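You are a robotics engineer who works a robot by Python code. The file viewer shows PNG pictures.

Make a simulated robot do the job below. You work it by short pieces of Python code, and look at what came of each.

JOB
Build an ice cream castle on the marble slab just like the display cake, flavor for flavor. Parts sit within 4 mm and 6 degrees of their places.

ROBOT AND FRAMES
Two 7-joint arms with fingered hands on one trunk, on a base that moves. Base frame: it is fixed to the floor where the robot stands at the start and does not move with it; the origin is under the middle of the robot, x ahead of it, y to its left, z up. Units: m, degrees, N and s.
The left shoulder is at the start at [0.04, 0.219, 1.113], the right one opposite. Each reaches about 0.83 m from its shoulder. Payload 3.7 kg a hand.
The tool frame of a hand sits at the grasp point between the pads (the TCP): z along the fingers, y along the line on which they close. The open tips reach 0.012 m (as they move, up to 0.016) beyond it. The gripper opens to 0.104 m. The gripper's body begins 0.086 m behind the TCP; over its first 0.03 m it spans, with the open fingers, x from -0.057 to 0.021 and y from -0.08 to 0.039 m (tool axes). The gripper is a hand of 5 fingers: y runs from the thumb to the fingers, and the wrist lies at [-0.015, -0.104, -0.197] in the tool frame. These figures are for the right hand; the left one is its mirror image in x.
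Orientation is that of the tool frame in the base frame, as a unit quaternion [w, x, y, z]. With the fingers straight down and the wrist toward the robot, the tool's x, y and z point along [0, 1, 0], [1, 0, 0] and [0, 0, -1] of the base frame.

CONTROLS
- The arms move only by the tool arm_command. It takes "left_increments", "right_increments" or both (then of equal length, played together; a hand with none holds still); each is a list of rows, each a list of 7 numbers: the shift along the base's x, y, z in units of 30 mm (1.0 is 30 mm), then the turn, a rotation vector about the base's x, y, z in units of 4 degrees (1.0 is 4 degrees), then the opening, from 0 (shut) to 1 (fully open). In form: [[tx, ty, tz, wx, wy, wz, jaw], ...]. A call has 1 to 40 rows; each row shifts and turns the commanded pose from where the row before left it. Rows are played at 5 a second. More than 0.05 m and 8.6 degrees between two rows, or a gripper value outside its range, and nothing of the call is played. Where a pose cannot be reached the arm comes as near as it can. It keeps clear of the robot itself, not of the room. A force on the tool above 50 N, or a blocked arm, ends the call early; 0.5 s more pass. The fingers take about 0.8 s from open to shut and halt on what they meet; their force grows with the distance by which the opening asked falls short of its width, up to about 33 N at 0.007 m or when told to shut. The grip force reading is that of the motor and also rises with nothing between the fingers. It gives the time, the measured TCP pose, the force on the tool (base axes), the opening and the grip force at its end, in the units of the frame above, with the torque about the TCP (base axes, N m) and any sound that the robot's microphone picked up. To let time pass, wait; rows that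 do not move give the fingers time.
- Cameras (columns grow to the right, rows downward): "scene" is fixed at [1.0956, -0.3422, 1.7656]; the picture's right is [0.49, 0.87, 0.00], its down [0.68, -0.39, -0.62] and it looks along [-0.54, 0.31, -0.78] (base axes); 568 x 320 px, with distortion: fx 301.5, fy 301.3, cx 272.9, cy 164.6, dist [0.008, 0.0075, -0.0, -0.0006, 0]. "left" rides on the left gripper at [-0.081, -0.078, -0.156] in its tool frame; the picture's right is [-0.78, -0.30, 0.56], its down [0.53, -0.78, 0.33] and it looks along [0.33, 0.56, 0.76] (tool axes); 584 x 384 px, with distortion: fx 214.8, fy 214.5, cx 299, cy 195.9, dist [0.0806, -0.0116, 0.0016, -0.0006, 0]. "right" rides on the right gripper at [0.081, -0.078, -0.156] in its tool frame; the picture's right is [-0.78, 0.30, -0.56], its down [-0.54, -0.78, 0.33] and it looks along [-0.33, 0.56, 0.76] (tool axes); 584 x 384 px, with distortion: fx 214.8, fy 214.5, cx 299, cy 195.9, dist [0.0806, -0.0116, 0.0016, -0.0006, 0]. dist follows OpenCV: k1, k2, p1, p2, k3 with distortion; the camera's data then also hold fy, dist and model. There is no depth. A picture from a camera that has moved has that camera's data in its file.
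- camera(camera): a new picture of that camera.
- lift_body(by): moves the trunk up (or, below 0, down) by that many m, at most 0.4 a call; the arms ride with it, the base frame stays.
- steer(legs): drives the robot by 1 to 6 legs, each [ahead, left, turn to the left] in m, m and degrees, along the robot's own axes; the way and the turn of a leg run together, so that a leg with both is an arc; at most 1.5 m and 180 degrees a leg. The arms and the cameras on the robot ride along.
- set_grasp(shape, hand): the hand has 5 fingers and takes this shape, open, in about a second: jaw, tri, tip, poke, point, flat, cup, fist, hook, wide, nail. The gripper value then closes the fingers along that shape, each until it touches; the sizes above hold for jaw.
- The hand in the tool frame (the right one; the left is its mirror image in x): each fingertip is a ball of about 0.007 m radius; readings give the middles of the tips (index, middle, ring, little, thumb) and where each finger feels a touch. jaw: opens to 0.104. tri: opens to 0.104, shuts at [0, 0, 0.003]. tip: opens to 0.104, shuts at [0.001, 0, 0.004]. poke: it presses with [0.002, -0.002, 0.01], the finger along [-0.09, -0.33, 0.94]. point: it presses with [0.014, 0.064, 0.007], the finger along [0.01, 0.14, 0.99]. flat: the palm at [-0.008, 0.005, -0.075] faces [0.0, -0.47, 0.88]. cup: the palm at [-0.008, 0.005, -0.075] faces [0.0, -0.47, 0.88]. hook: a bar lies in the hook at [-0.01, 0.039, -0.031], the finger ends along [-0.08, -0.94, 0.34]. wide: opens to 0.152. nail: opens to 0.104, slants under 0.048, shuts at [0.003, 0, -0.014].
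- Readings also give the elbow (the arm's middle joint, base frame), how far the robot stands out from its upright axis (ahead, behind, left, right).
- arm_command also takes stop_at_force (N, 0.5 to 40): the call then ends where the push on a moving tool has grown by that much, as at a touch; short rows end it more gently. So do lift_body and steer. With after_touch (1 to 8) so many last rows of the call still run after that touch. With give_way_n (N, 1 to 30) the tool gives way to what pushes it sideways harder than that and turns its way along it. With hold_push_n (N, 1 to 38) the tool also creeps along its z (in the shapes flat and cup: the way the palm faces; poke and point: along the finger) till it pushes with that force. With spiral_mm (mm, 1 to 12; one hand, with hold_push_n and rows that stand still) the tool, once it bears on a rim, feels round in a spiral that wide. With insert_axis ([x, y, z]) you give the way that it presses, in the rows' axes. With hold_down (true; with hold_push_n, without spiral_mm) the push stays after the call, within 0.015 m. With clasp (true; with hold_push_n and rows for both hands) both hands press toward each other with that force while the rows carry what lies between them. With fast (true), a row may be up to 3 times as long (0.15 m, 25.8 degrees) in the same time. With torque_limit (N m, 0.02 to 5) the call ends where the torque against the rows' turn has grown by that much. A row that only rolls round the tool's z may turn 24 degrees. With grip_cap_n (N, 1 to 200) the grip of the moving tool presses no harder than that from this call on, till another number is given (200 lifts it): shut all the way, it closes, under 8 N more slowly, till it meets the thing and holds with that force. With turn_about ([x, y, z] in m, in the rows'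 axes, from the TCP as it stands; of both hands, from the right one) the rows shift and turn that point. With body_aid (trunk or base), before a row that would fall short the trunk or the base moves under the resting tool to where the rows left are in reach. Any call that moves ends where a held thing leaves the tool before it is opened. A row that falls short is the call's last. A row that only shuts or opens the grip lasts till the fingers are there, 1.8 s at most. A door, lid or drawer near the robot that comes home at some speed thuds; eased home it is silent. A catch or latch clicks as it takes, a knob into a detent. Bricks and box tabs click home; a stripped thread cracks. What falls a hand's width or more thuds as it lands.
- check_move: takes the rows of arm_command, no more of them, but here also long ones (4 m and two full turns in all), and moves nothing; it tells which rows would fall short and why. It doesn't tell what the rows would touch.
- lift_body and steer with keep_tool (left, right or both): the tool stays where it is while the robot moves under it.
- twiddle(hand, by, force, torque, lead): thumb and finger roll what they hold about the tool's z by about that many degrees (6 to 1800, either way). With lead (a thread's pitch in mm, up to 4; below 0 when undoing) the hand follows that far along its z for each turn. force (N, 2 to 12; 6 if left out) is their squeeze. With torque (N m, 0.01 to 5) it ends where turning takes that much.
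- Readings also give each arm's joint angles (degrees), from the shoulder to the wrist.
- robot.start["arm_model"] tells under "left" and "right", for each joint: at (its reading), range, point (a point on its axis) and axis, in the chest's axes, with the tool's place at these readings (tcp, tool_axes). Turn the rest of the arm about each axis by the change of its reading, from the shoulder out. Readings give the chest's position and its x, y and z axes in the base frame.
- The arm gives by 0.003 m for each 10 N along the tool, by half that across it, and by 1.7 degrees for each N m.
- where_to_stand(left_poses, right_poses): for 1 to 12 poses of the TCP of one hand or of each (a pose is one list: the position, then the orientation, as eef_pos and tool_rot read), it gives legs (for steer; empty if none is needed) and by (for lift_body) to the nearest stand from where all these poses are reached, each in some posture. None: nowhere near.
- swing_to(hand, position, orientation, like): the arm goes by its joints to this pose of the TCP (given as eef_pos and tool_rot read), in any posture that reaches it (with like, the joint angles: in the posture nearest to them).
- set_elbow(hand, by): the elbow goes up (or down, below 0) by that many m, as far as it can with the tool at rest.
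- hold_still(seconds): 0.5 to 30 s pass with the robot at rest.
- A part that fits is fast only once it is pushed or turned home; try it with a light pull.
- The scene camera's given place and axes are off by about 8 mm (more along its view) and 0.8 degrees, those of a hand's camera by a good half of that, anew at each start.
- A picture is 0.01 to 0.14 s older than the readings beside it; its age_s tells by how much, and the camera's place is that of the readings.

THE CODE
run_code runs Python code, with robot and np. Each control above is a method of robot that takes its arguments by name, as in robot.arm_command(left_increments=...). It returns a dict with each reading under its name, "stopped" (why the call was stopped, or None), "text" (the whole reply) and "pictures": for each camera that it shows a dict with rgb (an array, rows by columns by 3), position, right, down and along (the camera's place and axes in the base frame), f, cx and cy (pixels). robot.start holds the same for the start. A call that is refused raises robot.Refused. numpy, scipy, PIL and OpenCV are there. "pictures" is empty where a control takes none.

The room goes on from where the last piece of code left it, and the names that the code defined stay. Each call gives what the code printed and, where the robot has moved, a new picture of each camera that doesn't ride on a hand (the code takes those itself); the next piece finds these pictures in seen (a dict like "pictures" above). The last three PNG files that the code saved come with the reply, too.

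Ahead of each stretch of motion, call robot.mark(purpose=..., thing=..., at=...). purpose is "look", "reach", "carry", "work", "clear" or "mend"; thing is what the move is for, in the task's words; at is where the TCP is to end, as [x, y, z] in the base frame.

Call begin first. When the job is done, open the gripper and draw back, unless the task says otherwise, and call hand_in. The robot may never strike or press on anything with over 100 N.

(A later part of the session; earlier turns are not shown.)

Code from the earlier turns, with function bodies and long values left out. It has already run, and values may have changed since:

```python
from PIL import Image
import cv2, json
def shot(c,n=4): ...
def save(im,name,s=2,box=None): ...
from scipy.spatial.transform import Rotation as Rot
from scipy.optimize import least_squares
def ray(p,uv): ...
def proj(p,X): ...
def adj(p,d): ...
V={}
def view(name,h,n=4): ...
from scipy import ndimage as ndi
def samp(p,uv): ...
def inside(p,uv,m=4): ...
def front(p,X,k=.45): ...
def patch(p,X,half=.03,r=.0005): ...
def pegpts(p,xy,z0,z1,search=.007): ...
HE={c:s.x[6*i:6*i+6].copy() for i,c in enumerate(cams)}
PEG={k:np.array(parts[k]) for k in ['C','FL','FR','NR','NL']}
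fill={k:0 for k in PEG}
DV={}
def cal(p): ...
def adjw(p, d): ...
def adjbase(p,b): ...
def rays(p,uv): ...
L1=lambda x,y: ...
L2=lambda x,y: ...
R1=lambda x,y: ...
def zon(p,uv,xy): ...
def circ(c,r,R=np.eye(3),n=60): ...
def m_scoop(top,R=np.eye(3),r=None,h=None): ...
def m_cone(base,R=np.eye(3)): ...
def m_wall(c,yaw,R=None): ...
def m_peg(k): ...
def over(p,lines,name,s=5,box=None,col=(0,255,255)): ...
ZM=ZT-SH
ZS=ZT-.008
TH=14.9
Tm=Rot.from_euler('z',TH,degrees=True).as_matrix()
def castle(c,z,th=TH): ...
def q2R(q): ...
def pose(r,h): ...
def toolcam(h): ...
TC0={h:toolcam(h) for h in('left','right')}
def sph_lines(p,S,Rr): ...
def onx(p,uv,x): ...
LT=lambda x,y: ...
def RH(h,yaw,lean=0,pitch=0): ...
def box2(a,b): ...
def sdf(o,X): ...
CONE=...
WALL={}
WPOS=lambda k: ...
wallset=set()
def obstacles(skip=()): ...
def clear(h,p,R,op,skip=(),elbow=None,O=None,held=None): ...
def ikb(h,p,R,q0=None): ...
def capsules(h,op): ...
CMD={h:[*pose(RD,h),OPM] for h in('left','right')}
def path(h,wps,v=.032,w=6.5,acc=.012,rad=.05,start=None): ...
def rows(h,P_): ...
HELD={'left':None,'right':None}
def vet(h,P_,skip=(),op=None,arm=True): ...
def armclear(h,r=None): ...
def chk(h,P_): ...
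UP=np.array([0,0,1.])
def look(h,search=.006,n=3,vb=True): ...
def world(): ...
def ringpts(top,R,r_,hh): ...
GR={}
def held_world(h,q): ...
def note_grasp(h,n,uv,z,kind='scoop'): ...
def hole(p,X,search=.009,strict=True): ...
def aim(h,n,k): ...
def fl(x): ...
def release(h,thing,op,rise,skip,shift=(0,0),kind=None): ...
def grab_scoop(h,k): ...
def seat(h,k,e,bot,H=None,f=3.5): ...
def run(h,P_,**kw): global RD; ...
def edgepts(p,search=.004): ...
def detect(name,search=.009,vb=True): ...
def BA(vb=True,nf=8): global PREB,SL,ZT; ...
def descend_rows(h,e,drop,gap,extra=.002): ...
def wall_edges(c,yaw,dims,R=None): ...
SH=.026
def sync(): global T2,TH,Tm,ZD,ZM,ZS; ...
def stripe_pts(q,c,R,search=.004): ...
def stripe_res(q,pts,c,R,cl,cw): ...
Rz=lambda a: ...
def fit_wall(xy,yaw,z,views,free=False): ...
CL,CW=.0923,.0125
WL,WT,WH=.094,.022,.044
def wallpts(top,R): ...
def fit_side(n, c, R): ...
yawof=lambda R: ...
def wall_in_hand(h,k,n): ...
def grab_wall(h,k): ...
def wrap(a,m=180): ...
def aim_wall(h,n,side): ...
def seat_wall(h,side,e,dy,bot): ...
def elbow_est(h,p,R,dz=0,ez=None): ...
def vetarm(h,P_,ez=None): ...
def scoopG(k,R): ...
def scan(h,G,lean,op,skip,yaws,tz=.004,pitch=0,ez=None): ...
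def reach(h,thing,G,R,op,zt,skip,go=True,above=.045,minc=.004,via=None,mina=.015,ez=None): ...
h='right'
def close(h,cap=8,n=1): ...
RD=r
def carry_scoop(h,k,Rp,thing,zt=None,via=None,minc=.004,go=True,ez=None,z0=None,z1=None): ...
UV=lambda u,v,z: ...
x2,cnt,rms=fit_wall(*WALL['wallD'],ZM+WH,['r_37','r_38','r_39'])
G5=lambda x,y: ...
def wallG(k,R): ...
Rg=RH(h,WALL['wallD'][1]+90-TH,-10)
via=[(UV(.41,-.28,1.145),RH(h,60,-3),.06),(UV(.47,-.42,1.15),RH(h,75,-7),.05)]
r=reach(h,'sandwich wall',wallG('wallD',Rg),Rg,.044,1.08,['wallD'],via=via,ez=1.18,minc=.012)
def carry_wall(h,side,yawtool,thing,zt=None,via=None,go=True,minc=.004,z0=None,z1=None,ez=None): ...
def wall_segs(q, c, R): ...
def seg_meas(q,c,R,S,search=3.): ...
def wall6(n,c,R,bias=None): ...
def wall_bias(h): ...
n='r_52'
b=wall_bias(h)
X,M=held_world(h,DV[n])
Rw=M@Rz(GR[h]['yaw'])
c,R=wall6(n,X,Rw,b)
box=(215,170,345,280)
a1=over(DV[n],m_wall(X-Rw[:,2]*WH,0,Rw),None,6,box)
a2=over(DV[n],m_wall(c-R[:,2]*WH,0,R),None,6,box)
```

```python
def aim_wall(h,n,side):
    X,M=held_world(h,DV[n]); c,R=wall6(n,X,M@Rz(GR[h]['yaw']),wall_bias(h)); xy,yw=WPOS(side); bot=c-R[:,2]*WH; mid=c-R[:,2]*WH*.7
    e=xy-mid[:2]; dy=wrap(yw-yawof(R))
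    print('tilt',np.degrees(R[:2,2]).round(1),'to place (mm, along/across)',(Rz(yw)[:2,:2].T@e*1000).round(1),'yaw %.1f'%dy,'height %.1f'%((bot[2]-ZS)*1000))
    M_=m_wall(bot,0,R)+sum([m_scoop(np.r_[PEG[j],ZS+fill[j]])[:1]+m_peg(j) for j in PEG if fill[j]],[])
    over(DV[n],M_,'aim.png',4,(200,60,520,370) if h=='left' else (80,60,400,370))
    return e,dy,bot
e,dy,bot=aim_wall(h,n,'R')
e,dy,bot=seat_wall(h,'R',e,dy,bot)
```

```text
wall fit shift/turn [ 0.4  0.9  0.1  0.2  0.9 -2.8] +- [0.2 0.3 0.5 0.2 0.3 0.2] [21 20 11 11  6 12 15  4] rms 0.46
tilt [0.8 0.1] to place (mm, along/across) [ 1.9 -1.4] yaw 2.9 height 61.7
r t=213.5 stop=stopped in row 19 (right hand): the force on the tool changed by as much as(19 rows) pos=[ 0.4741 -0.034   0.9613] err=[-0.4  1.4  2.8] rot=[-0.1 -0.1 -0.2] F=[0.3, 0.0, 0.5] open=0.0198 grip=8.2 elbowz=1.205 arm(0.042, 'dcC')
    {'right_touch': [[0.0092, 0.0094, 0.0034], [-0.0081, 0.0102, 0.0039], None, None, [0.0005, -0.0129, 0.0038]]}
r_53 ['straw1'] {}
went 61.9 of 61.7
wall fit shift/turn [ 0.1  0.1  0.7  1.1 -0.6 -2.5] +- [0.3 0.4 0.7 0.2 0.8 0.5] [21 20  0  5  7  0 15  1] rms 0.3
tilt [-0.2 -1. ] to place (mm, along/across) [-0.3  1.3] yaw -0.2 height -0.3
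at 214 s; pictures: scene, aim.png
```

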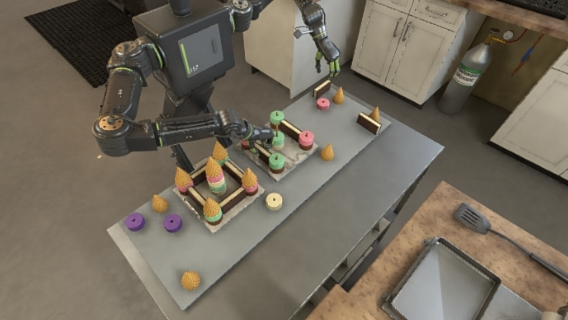

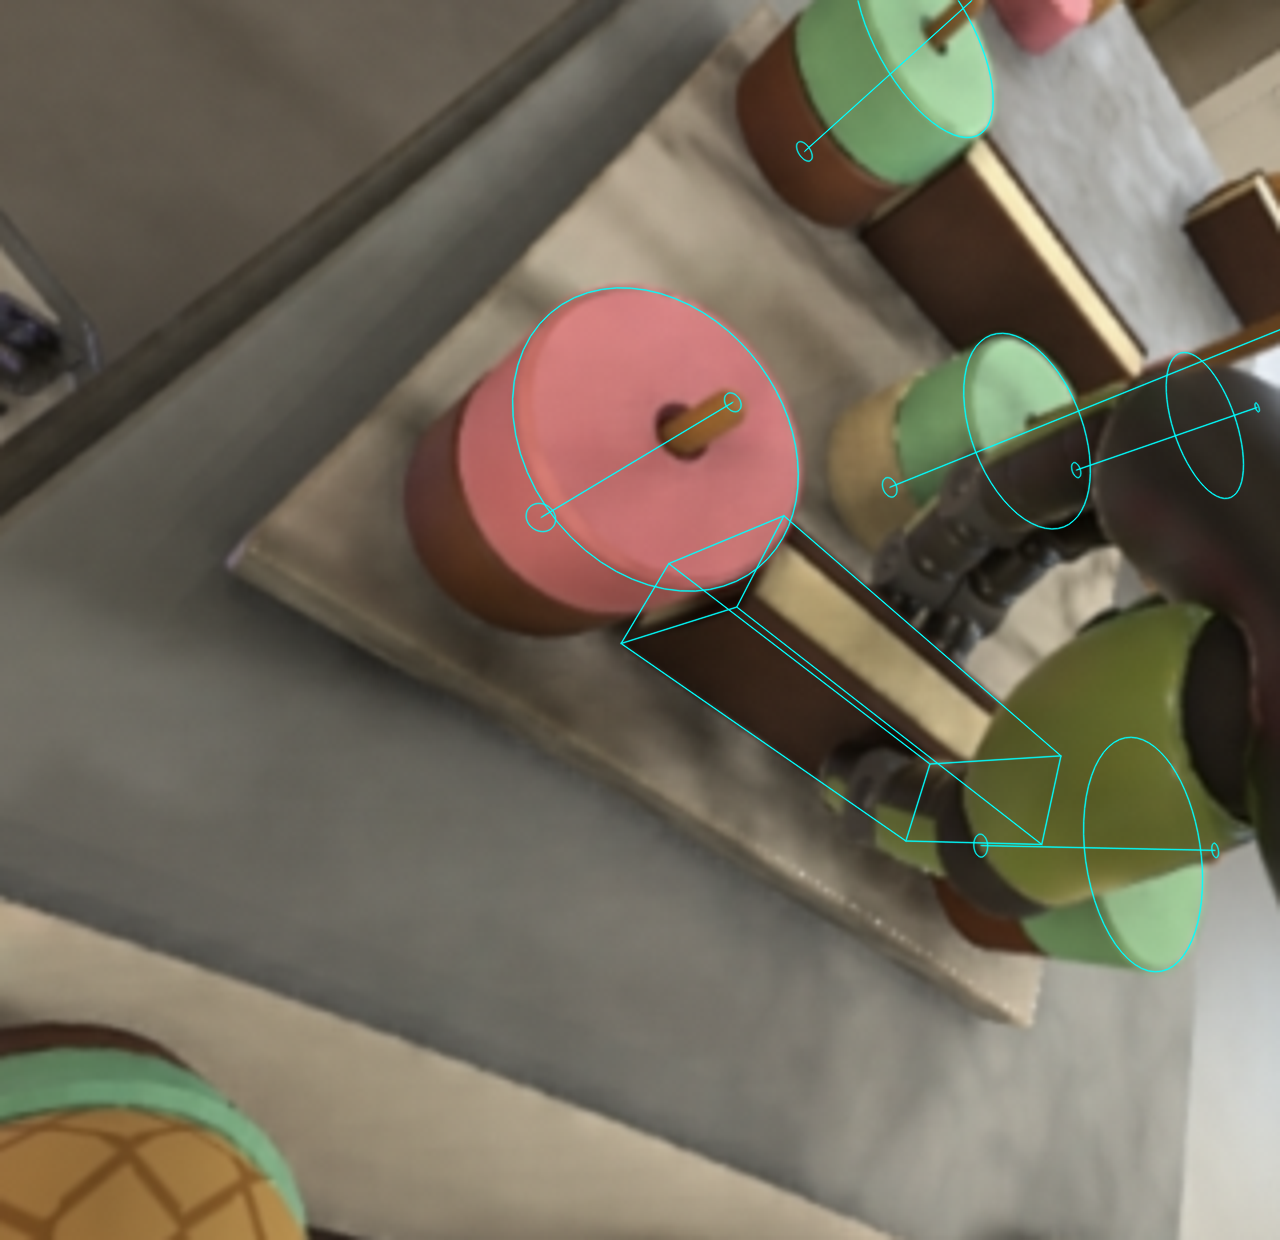

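```python
CS=np.array([.0235,.016,.074,.0015,.0235])   # foot radius, band height, height, tip radius, radius at band top
def cone_rings(base,R,cs):
    return np.vstack([circ(base,cs[0],R,49),circ(base+R[:,2]*cs[1],cs[4],R,49),circ(base+R[:,2]*cs[2],cs[3],R,13)])
def waffle(I): return np.minimum(I[...,0]-I[...,2],I[...,1]-I[...,2])/(I.sum(-1)+10)
def cone_meas(q,base,R,cs,search=3.):
    if not front(q,base+R[:,2]*.03,.5): return None
    u=proj(q,cone_rings(base,R,cs)); hull=cv2.convexHull(u.astype(np.float32))[:,0].astype(float); hull=np.vstack([hull,hull[:1]]); c=hull.mean(0)
    s_=np.r_[0,np.cumsum(np.linalg.norm(np.diff(hull,axis=0),axis=1))]; t=np.arange(-search-4,search+4.01,.25); U=[];Mn=[]
    for a in np.arange(0,s_[-1],max(1.5,s_[-1]/70)):
        i=min(np.searchsorted(s_,a,'right')-1,len(hull)-2); d=hull[i+1]-hull[i]; Ld=np.linalg.norm(d)
        if Ld<1e-6: continue
        d/=Ld; pt=hull[i]+d*(a-s_[i]); m=np.array([-d[1],d[0]]); m*=np.sign(m@(pt-c))
        if not inside(q,pt,6): continue
        I=samp(q,pt+t[:,None]*m); w=waffle(I); dg=-ndi.gaussian_filter1d(w,3,order=1); k=np.where(abs(t)<=search,dg,-9).argmax()
        if abs(t[k])>search-.3: continue
        mi=(t<t[k]-1)&(t>t[k]-3.5); mo=(t>t[k]+1.5)&(t<t[k]+3.5); ci,co=I[mi].mean(0),I[mo].mean(0)
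        if waffle(ci)<.11 or ci[0]<ci[1]*1.15 or waffle(co)>waffle(ci)-.06 or co.mean()<55: continue
        dv=ci-co; dv[:]-=dv.mean()*.5; pr=(I-co)@dv/((ci-co)@dv); j=np.where((pr[:-1]>=.5)&(pr[1:]<.5))[0]
        if not len(j): continue
        j=j[abs(t[j]-t[k]).argmin()]; cc=t[j]+.25*(pr[j]-.5)/(pr[j]-pr[j+1]); U.append(pt+cc*m);Mn.append(m)
    return (np.array(U),np.array(Mn)) if len(U)>=10 else None
def cone_res(q,ms,base,R,cs):
    U,Mn=ms; return ((U*Mn).sum(1)-(proj(q,cone_rings(base,R,cs))@Mn.T).max(0))/.5
def Q(n): return dict(DV[n],rgb=V[n]['rgb'])
CONE['cone4']=np.array([.7603,-.4004])+np.array([-.004,-.009])
I3=np.eye(3); cn=list(CONE); x=np.r_[np.concatenate([CONE[k] for k in cn]),CS]
for it,sr in enumerate([5,4,3,2]):
    ob=[]
    for i,k in enumerate(cn):
        for n_ in DV:
            b_=np.r_[x[2*i:2*i+2],ZM]
            if np.linalg.norm(DV[n_]['position']-b_)>.55 and n_!='sc': continue
            ms=cone_meas(Q(n_),b_,I3,x[10:],sr)
            if ms and len(ms[0])>=18: ob.append((i,n_,ms))
    so=least_squares(lambda y:np.r_[np.concatenate([cone_res(DV[n_],ms,np.r_[y[2*i:2*i+2],ZM],I3,y[10:]) for i,n_,ms in ob]),(y[10:]-CS)/.003,(y[:10]-x[:10])/.01],x,loss='cauchy',x_scale=.001); x=so.x
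    print(x,np.sqrt(np.mean(so.fun**2)).round(2),np.bincount([o[0] for o in ob]))
CS=x[10:].copy()
for i,k in enumerate(cn): CONE[k]=x[2*i:2*i+2].copy()
def sil(q,base,R=I3):
    X=cone_rings(base,R,CS); idx=cv2.convexHull(proj(q,X).astype(np.float32),returnPoints=False)[:,0]; return [X[np.r_[idx,idx[0]]]]
ims=[]
for k in cn:
    i=cn.index(k); n_=max([o for o in ob if o[0]==i],key=lambda o:len(o[2][0])/np.linalg.norm(DV[o[1]]['position']-np.r_[CONE[k],ZM]))[1]; c=proj(DV[n_],np.r_[CONE[k],ZM+.03])[0].astype(int)
    im=over(Q(n_),sil(DV[n_],np.r_[CONE[k],ZM]),None,4,(c[0]-50,c[1]-50,c[0]+50,c[1]+50)); o=np.zeros((400,400,3),np.uint8); o[:im.shape[0],:im.shape[1]]=im; ims.append(o); print(k,n_)
Image.fromarray(np.vstack([np.hstack(ims[:3]),np.hstack(ims[3:]+[ims[0]*0])])).save('c.png')
```

```text
[ 0.3513  0.4028  0.5187  0.4492  0.5785  0.1785  0.7573 -0.41    0.4827 -0.4115  0.0237  0.0139  0.0722  0.001   0.0234] 1.26 [ 7  8 30  9  3]
[ 0.3512  0.4027  0.5185  0.449   0.5783  0.1786  0.7573 -0.41    0.4827 -0.4116  0.0236  0.0127  0.0721  0.0013  0.0237] 1.22 [ 7  8 30  8  3]
[ 0.3511  0.4027  0.5185  0.4489  0.5784  0.1786  0.7573 -0.41    0.4827 -0.4116  0.0236  0.0118  0.0714  0.0017  0.024 ] 1.02 [ 8  7 30  8  3]
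[ 0.3512  0.4027  0.5186  0.449   0.5784  0.1786  0.7575 -0.4099  0.4826 -0.4116  0.0236  0.0112  0.0714  0.0018  0.0241] 0.82 [ 7  7 28  6  3]
cone1 l_36
cone2 l_15
cone3 l_10
cone4 r_39
cone5 r_50
at 214 s; pictures: c.png
```

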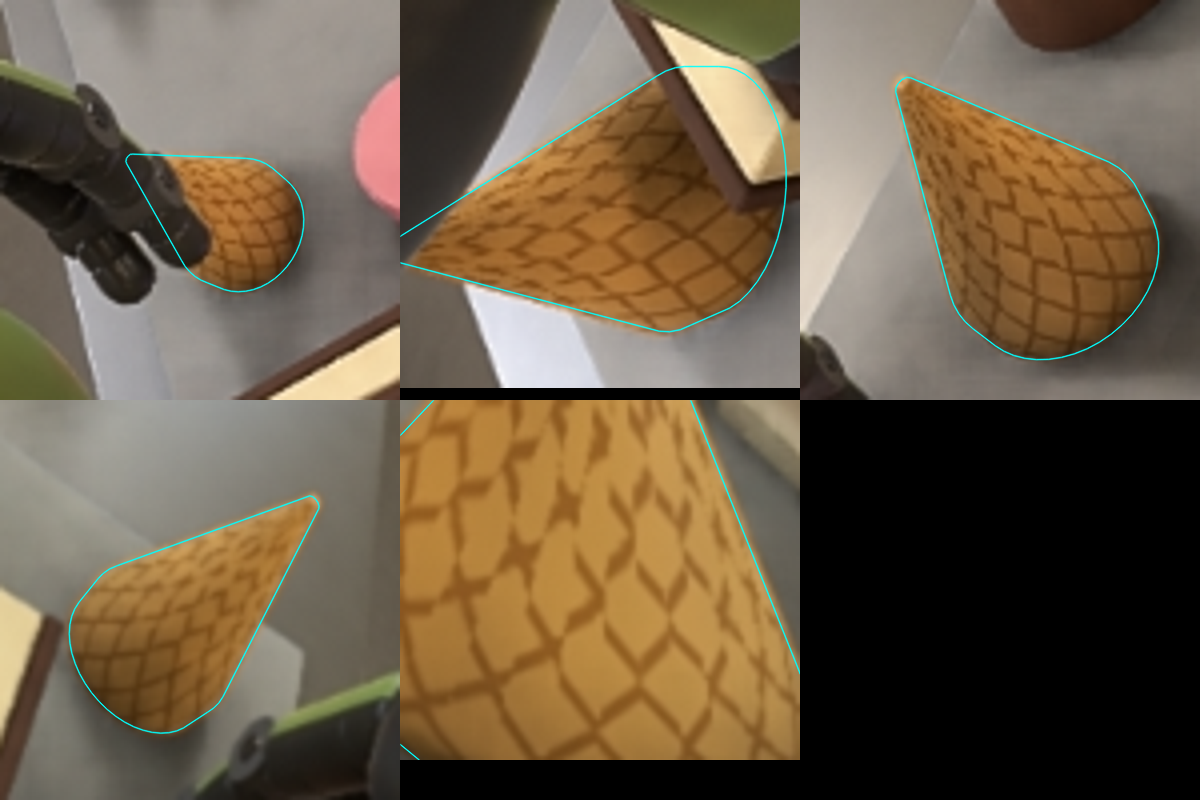

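```python
CR,CH=.024,.072
q=adj(TC0['left'],HE['left']); q['rgb']=V['l_4']['rgb']
S,Rr,N=capsules('left',.047); idx=[i for i,n_ in enumerate(N) if n_=='thumb'][::2]
base=np.array([0,-.002,.015]); Rn=np.diag([1,-1,-1.])
over(q,sph_lines(q,S[idx],Rr[idx])+sil(q,base,Rn),'t.png',7,(190,190,350,330))
for xx in (0.003,0,-.003,-.006):
  out=[]
  for a,b in [((232,219),(216,278)),((255,235),(232,289)),((276,252),(252,298)),((285,272),(266,306))]:
    m=(np.array(a)+b)/2; X=onx(q,m,xx); d1=ray(q,a)[1];d2=ray(q,b)[1]; out.append((X[1:].round(4).tolist(),round(float(np.linalg.norm(X-q['position'])*np.arccos(d1@d2)/2),4)))
  print(xx,out)
```

```text
0.003 [([-0.0205, -0.0788], 0.0154), ([-0.0268, -0.0662], 0.0151), ([-0.0334, -0.0512], 0.0141), ([-0.0415, -0.0433], 0.0106)]
0 [([-0.0225, -0.0815], 0.0148), ([-0.0286, -0.0693], 0.0146), ([-0.0349, -0.0548], 0.0136), ([-0.0427, -0.0472], 0.0102)]
-0.003 [([-0.0244, -0.0842], 0.0143), ([-0.0303, -0.0724], 0.0141), ([-0.0364, -0.0584], 0.0131), ([-0.0439, -0.0511], 0.0098)]
-0.006 [([-0.0264, -0.0868], 0.0138), ([-0.032, -0.0756], 0.0135), ([-0.0379, -0.0621], 0.0126), ([-0.0451, -0.055], 0.0094)]
at 214 s; pictures: t.png
```

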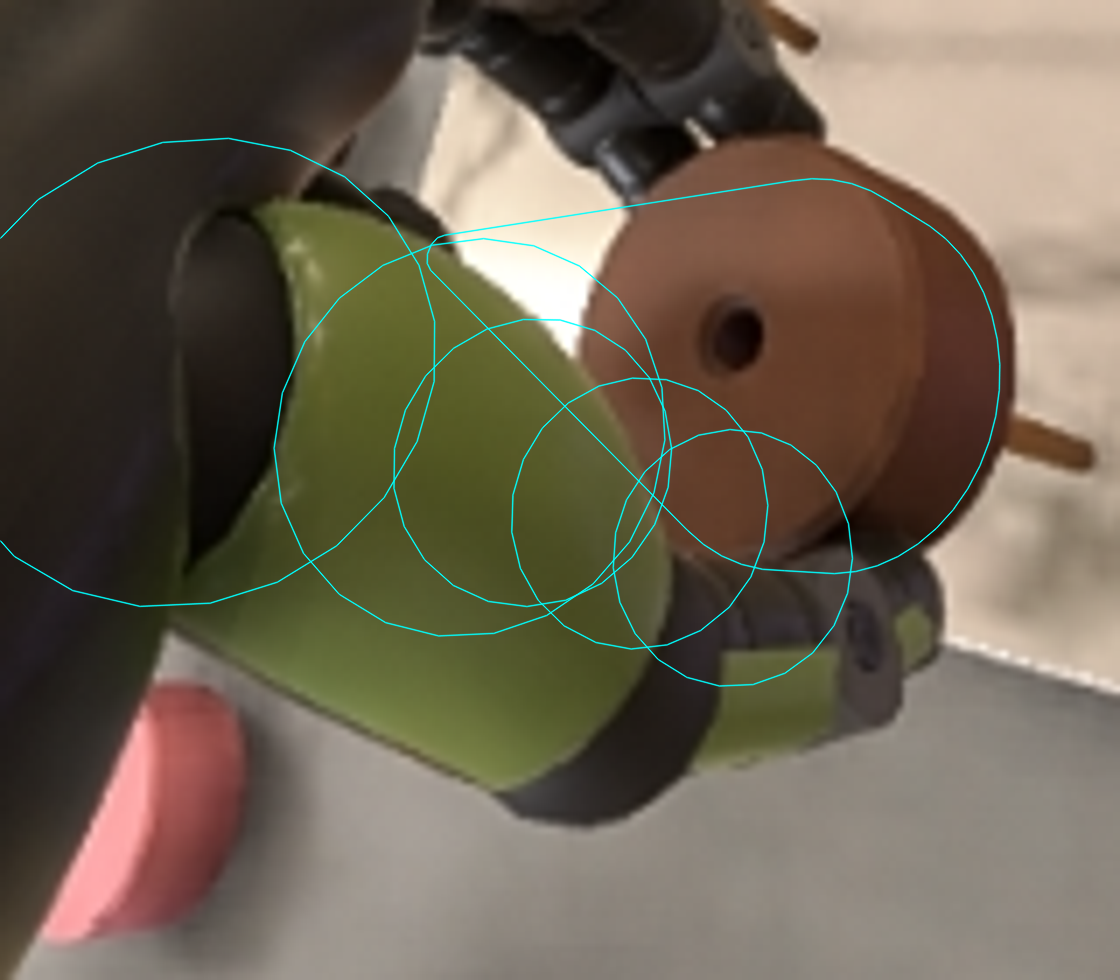

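```python
_caps=capsules
def capsules(h,op):
    S,Rr,N=_caps(h,op); keep=[i for i,n_ in enumerate(N) if n_!='thumb']; g=op/2+.008; m=np.array([1 if h=='right' else -1,1,1])
    S,Rr,N=list(S[keep]),list(Rr[keep]),[N[i] for i in keep]; ip=-.014-.63*g
    for A,B,rr in [([.002,-.022,-.087],[.002,-.031,-.06],.016),([.002,-.031,-.06],[.001,-.036-.1*g,-.043],.012),([.001,-.036-.1*g,-.043],[.001,ip,-.016],.0115),([.001,ip,-.016],[0,-g,.004],.009)]:
        for t in np.linspace(0,1,4): S.append((np.array(A)*(1-t)+np.array(B)*t)*m);Rr.append(rr);N.append('thumb')
    return np.array(S),np.array(Rr),N
def coneG(k,R): return np.r_[CONE[k],ZM+.0115]-R[:,2]*.004
wallset.add('R')
release(h,'sandwich wall',.032,.07,['wR'])
n=look(h); BA(False); sync(); xy,yw=WPOS('R'); c,R,x,cnt=fit_side(n,np.r_[xy,ZS+WH],Rz(yw)); print('right wall off',x,cnt)
RgC4=RH(h,-5); G4=coneG('cone4',RgC4); Hv=G4+UP*.095
P_=path(h,[(UV(.50,-.19,1.10),None,None),(UV(.60,-.33,1.105),RH(h,50,-4),.05),(Hv+UP*.06,RgC4,.07),(Hv,None,None)],v=.032,acc=.008,rad=.06)
c=vet(h,P_); a=vetarm(h,P_,1.18); ck=chk(h,P_).split('\n')[0]; print(len(P_),c,a,ck); assert c[0]>.012 and a[0]>.015 and ck.startswith('every')
robot.mark(purpose='reach',thing='waffle cone',at=fl(G4)); run(h,P_); n=look(h)
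h='left'; CMD[h][0]=(CMD[h][0]+pose(RD,h)[0])/2
x,cnt,rms=fit_wall(*WALL['wallA'],ZM+WH,[n_ for n_ in DV if n_[0]=='l']); print(x,cnt,rms,WALL['wallA'])
over(Q('l_36'),m_wall(np.r_[x[:2],ZM],x[2]),'w.png',5,(240,190,440,350))
```

```text
release vet (0.0063, 'towC', 'fing', 0, 5)
r t=215.8 stop=(6 rows) pos=[ 0.4747 -0.0368  1.0316] err=[ 0.6 -2.8  0.3] rot=[0.1 0.1 0. ] F=[0.4, -0.5, 0.4] open=0.0323 grip=0.1 elbowz=1.231 arm(0.095, 'dcC')
r_54 ['straw1'] {'C': 3}
right wall off [-0.002   0.4932] 31
23 (0.0313, 'pegC', 'fing', 0, 23) (0.078, 'dcC', 0) every row is in reach
r t=221.2 stop=(23 rows) pos=[ 0.7584 -0.41    1.0222] err=[ 0.9 -0.1  1.5] rot=[ 0.2 -0.1  0.2] F=[0.4, 1.3, -0.2] open=0.0694 grip=0.1 elbowz=1.232 arm(0.193, 'dcNR')
r_55 [] {}
[  0.2742   0.3695 106.0273   0.9541   0.0923   0.0124] [68 71 10 14] 0.34 (array([0.273 , 0.3692]), np.float64(106.1265615881273))
at 221 s; pictures: scene, w.png
```

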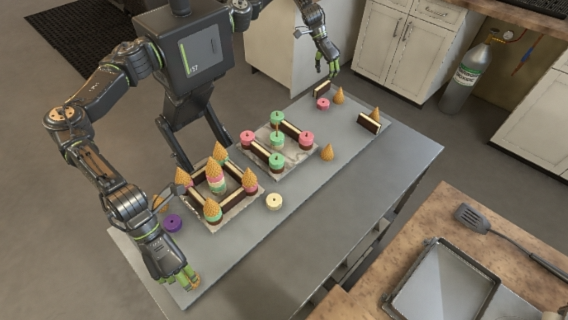

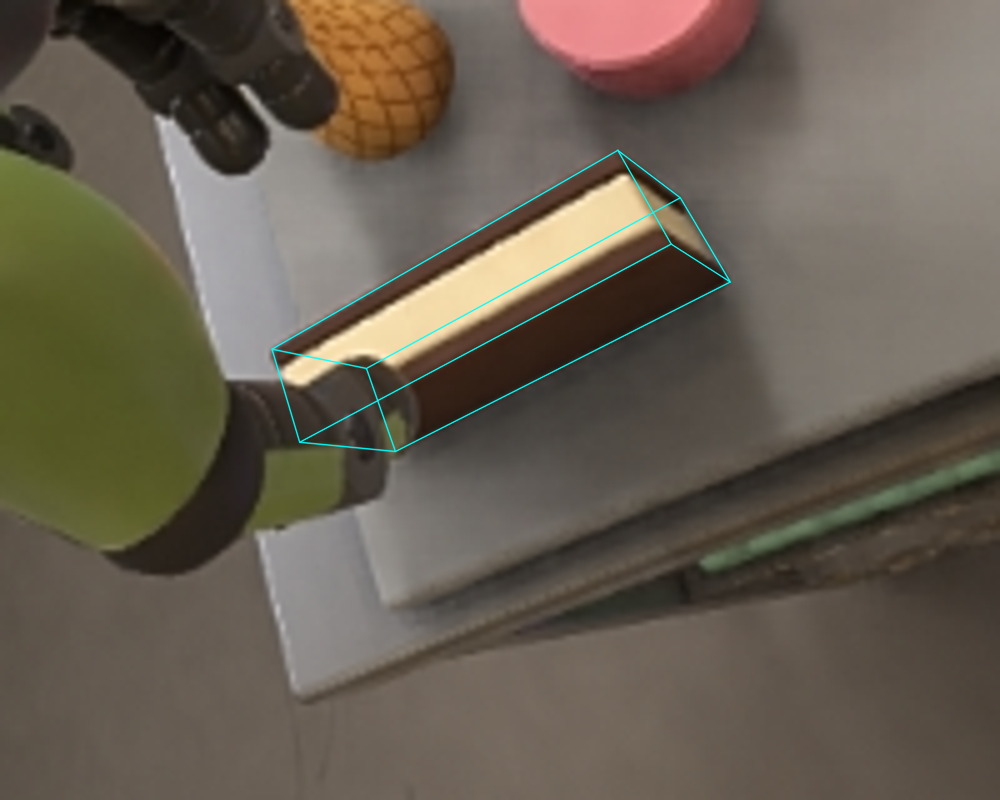

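```python
WALL['wallA']=(x[:2],x[2]); RgA=RH(h,x[2]-90-TH); G=wallG('wallA',RgA)
P_=path(h,[(G,RgA,.042)],v=.02,acc=.008); print(vet(h,P_,['wallA','mat']))
robot.mark(purpose='reach',thing='sandwich wall',at=fl(G)); r=run(h,P_); print(r['left_joint angles'])
n=grab_wall(h,'wallA')
carry_wall(h,'N',0,'sandwich wall between the near towers',via=[(UV(.385,.08,1.06),.6)],z0=1.04,z1=1.06,go=False)
```

```text
(0.0218, 'cone1', 'fing', 5, 6)
l t=223.5 stop=(6 rows) pos=[0.2743 0.3708 0.9447] err=[-0.9  1.  -1. ] rot=[-0.2 -0.  -0.2] F=[-0.4, 0.6, -0.2] open=0.0424 grip=0.1 elbowz=1.239 arm(0.167, 'wallA')
[64.4, 104.1, -84.2, 131.4, 54.5, -41.8, 46.0]
l_56 ['straw1'] {}
before [0.0003 0.0827] 25 in tool [-0.0005 -0.0011  0.0051]
l t=225.4 stop=(1 rows) pos=[0.2743 0.3707 0.9445] err=[-0.5  0.5 -0.8] rot=[-0.1 -0.  -0.1] F=[0.4, -0.1, 0.4] open=0.0173 grip=7.9 elbowz=1.239 arm(0.167, 'wallA')
    {'left_touch': [[-0.009, 0.0097, 0.0036], [0.0086, 0.0097, 0.0033], None, None, [-0.0004, -0.0134, 0.003]]}
   tips [[-0.0086, 0.0135, 0.0039], [0.0089, 0.0152, 0.0039], [0.0, -0.0193, 0.0028]]
l_57 ['straw1'] {}
pushed [ 0.0022 -2.4973] 25
held ref in tool [-0.0007 -0.0028 -0.0092]
carry 21 turn 1 (0.0082, 'towNR', 'held', 20, 21) tall things (0.025, 'pegNL', 'held') arm (0.133, 'straw1', 20) every row is in reach
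at 225 s; pictures: scene, grab.png
```

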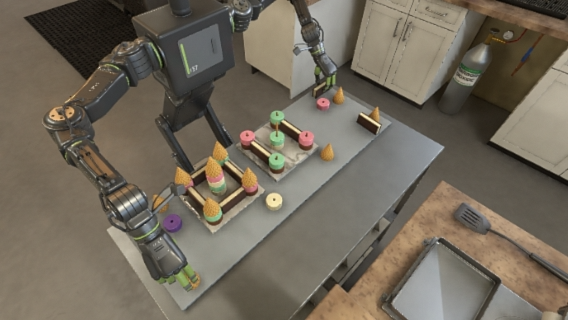

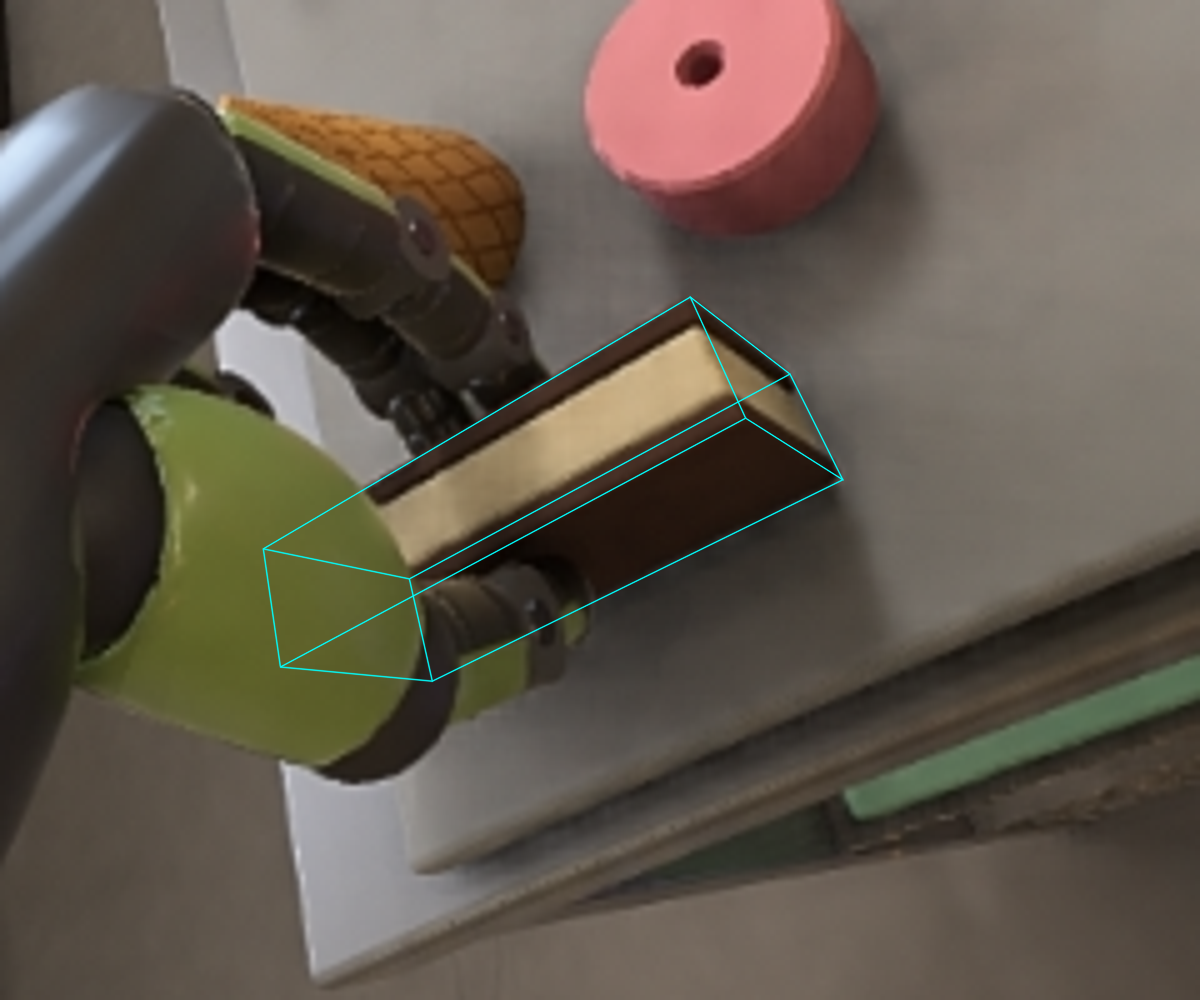

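```python
e,dy,bot=carry_wall(h,'N',0,'sandwich wall between the near towers',via=[(UV(.385,.08,1.06),.6)],z0=1.04,z1=1.06)
print(RD['left_joint angles'])
P_=descend_rows(h,e,bot[2]-ZS,.008,0); sv=HELD[h]; HELD[h]=None; print(vet(h,P_,['slab','mat'],op=.034),chk(h,P_).split('\n')[0]); HELD[h]=sv
```

```text
carry 21 turn 1 (0.0082, 'towNR', 'held', 20, 21) tall things (0.025, 'pegNL', 'held') arm (0.133, 'straw1', 20) every row is in reach
l t=230.1 stop=(21 rows) pos=[0.3849 0.0195 1.0222] err=[ 0.6 -1.  -0.5] rot=[ 0.2  0.1 -0.2] F=[-1.0, -0.3, -0.7] open=0.0164 grip=8.3 elbowz=1.238 arm(0.193, 'pegNL')
    {'left_touch': [[-0.0082, 0.0101, 0.0049], [0.0081, 0.0097, 0.0034], None, None, [-0.0013, -0.0129, 0.0026]]}
[0.2816, 0.2982, 1.2382]
l_58 ['van2'] {'C': 4}
wall fit shift/turn [-0.6 -0.1  0.   0.5 -1.   2.3] +- [0.1 0.3 0.6 0.2 0.3 0.2] [20 21 11 11  8 12 15  3] rms 0.44
tilt [ 0.9 -1.1] to place (mm, along/across) [2.2 0.4] yaw -2.3 height 60.9
[94.8, 23.7, -92.3, 133.3, 58.3, -100.2, 109.6]
(0.0026, 'towC', 'fing', 16, 17) every row is in reach
at 230 s; pictures: scene, aim.png
```

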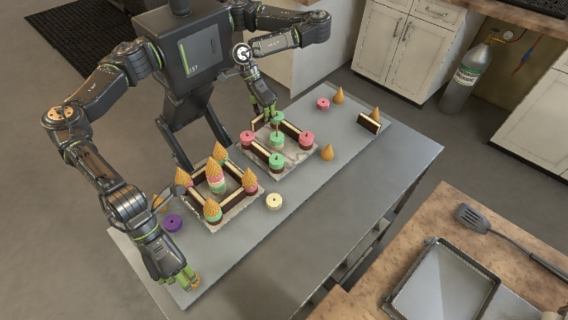

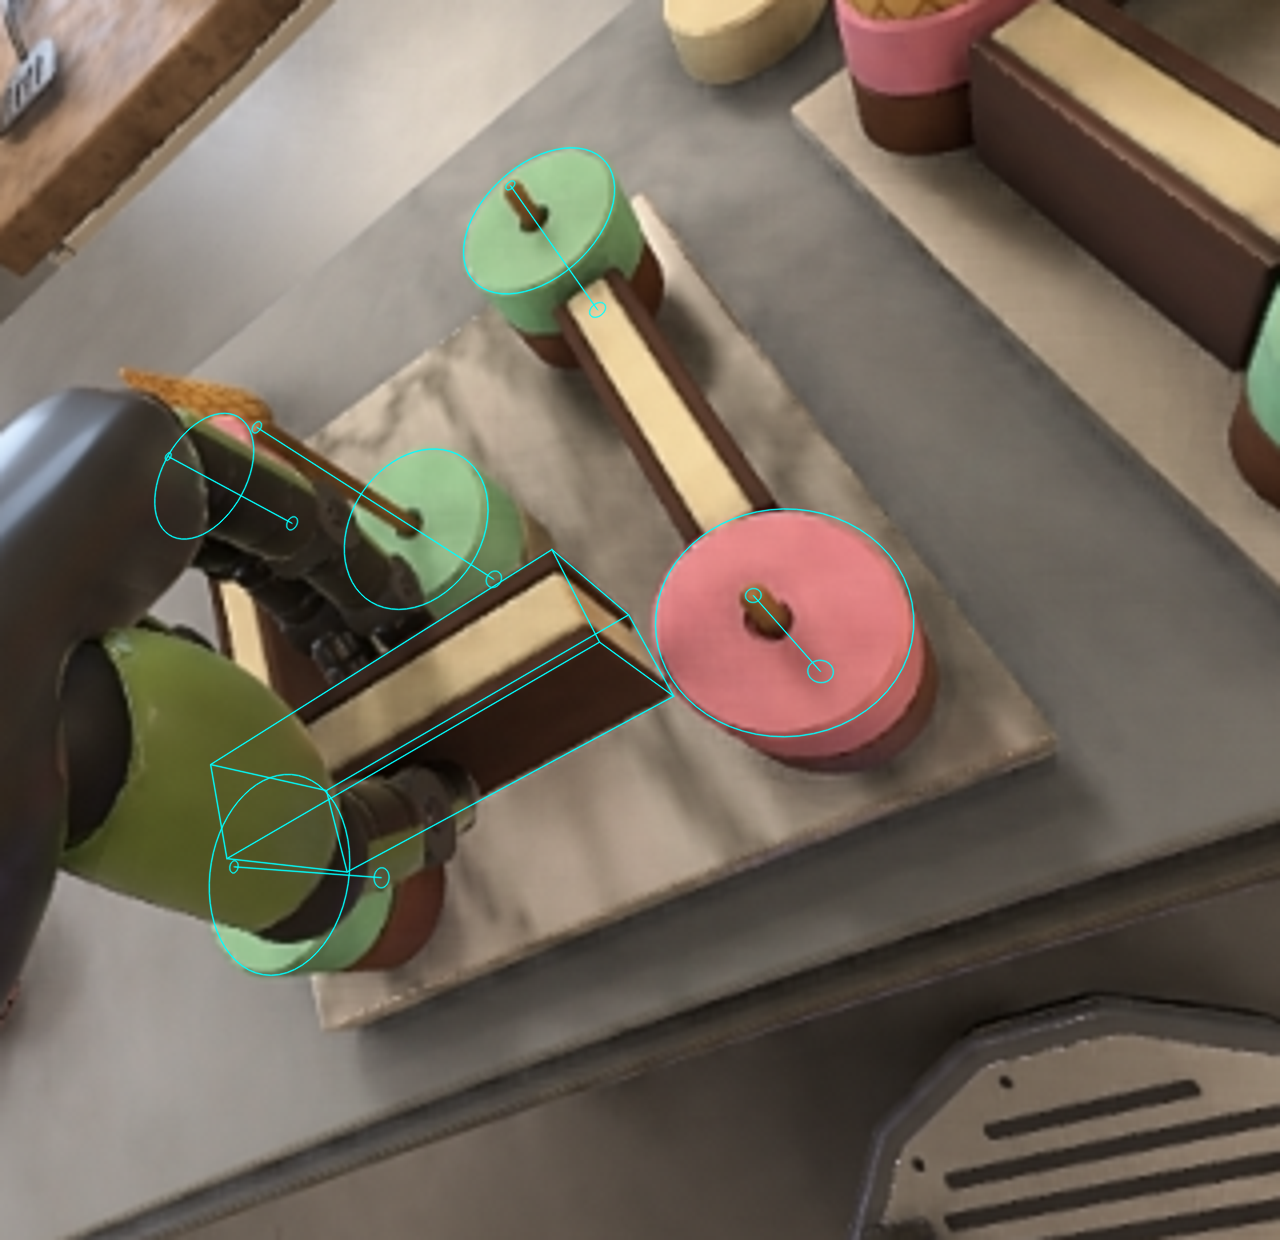

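```python
def wall_off(side,views):
    xy,yw=WPOS(side); x,cnt,rms=fit_wall(xy,yw,ZS+WH,views); print(side,'off along/across mm',(Rz(yw)[:2,:2].T@(x[:2]-xy)*1000).round(1),'yaw %.1f'%(x[2]-yw),cnt,rms)
wall_off('R',['l_58']); wall_off('L',['l_26','l_30','r_44','r_40','r_48'])
e,dy,bot=seat_wall(h,'N',e,dy,bot)
```

```text
R off along/across mm [ 0.1 -2. ] yaw 0.5 [17 17  3  2] 0.4
L off along/across mm [-0.7  1.4] yaw 0.5 [82 84 15  7] 0.75
l t=233.2 stop=stopped in row 13 (left hand): the force on the tool changed by as much as (18 rows) pos=[0.3831 0.0213 0.9824] err=[-0.7 -0.5 23.9] rot=[ 0.1 -0.   0.2] F=[0.3, -2.0, 1.0] open=0.0188 grip=8.4 elbowz=1.212 arm(0.161, 'pegNL')
    {'left_touch': [[-0.0084, 0.0102, 0.0039], [0.0093, 0.0103, 0.0046], None, None, [0.0001, -0.0131, 0.0024]]}
l_59 ['van2'] {}
went 39.9 of 60.9
wall fit shift/turn [-0.8 -0.5  0.3  1.1 -5.6  0.4] +- [0.2 0.3 0.7 0.2 0.4 0.2] [20 21 11 11  1 12 15  5] rms 0.9
tilt [ 2.3 -5.3] to place (mm, along/across) [-1.4  0.6] yaw 1.8 height 19.7
at 233 s; pictures: scene, aim.png
```

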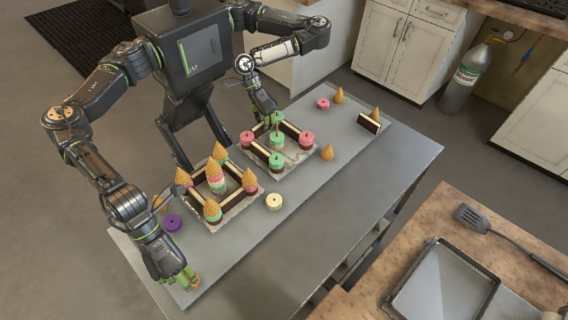

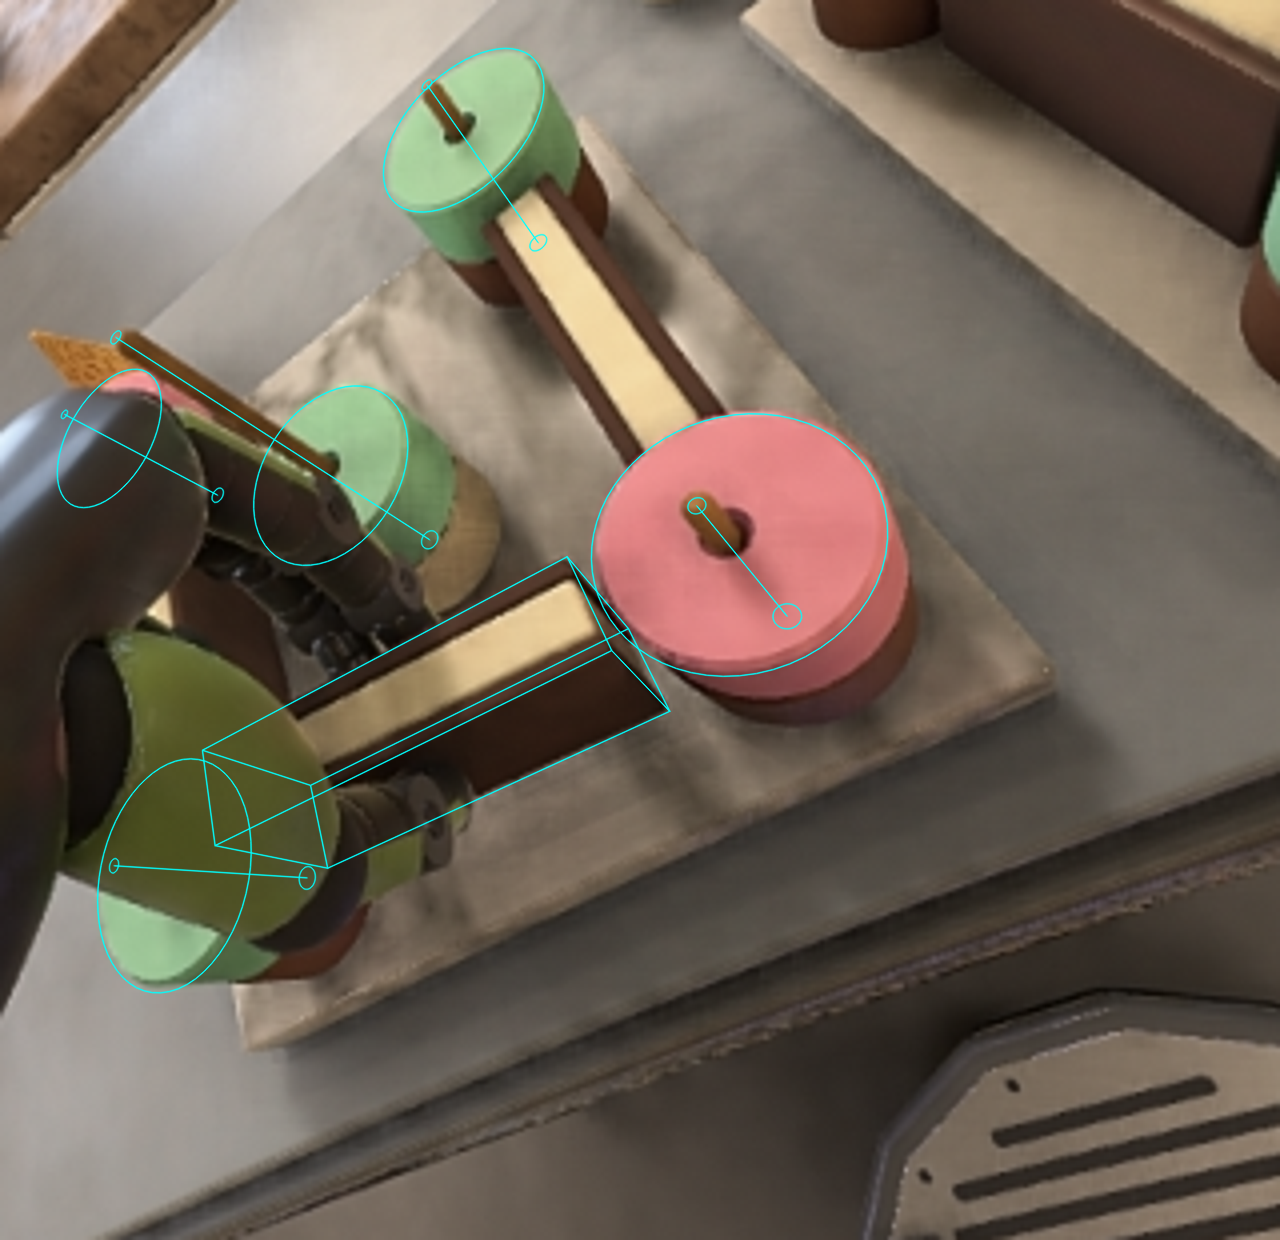

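```python
n='l_59'; X,M=held_world(h,DV[n]); Rw=M@Rz(GR[h]['yaw']); b=wall_bias(h); print(b)
c,R=wall6(n,X,Rw,b)
_ws=wall_segs
def wall_segs2(q,c,R):
    S=_ws(q,c,R); v=R.T@(q['position']-c); sx=np.sign(v[0]); w=CW/2
    S[2]=([sx*CL/2,-w*.6,0],[sx*CL/2,w*.6,0],[sx,0,0],'cream'); S[3]=([sx*WL/2,np.sign(v[1])*WT/2,-WH+.012],[sx*WL/2,np.sign(v[1])*WT/2,-WH+.002],[sx,0,0],'out'); return [S[i] for i in (0,1,2,3,4,6)]
wall_segs=wall_segs2; b2=np.array([b[0],b[1],0,0,b[4],b[6]])
c2,R2=wall6(n,c,R,b2); c2,R2=wall6(n,c2,R2,b2); wall_segs=_ws
for cc,RR in((c,R),(c2,R2)):
    print('tilt in slab axes (u,v)',np.degrees(Tm.T@RR[:,2])[:2],'yaw',yawof(RR)-TH-90,'mid',Tm.T@(cc-RR[:,2]*WH/2-np.r_[WPOS('N')[0],ZS]))
box=(255,180,385,280)
Image.fromarray(np.hstack([over(Q(n),[],None,6,box),over(Q(n),m_wall(c2-R2[:,2]*WH,0,R2),None,6,box)])).save('w.png')
save(shot('scene',6)['rgb'],'s.png',9,(230,95,330,185))
```

```text
[-0.2223 -0.1806 -0.202   0.5163  0.2048 -0.1582 -0.329  -0.1877]
wall fit shift/turn [-0.8 -0.5  0.3  1.1 -5.6  0.4] +- [0.2 0.3 0.7 0.2 0.4 0.2] [20 21 11 11  1 12 15  5] rms 0.9
wall fit shift/turn [-0.3 -0.   0.  -0.1  0.9 -0.5] +- [0.2 0.3 0.6 0.2 0.7 0.4] [20 21  3  3  1 15  0  0] rms 0.45
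wall fit shift/turn [-0.   0.   0.  -0.   0.1 -0. ] +- [0.2 0.3 0.6 0.2 0.6 0.4] [20 21  3  3  1 15  0  0] rms 0.45
tilt in slab axes (u,v) [ 0.9269 -5.6953] yaw -1.7963767939794906 mid [0.0007 0.0005 0.0416]
tilt in slab axes (u,v) [ 0.8776 -4.7053] yaw -2.337351363176154 mid [0.0007 0.     0.0416]
at 233 s; pictures: w.png, s.png
```

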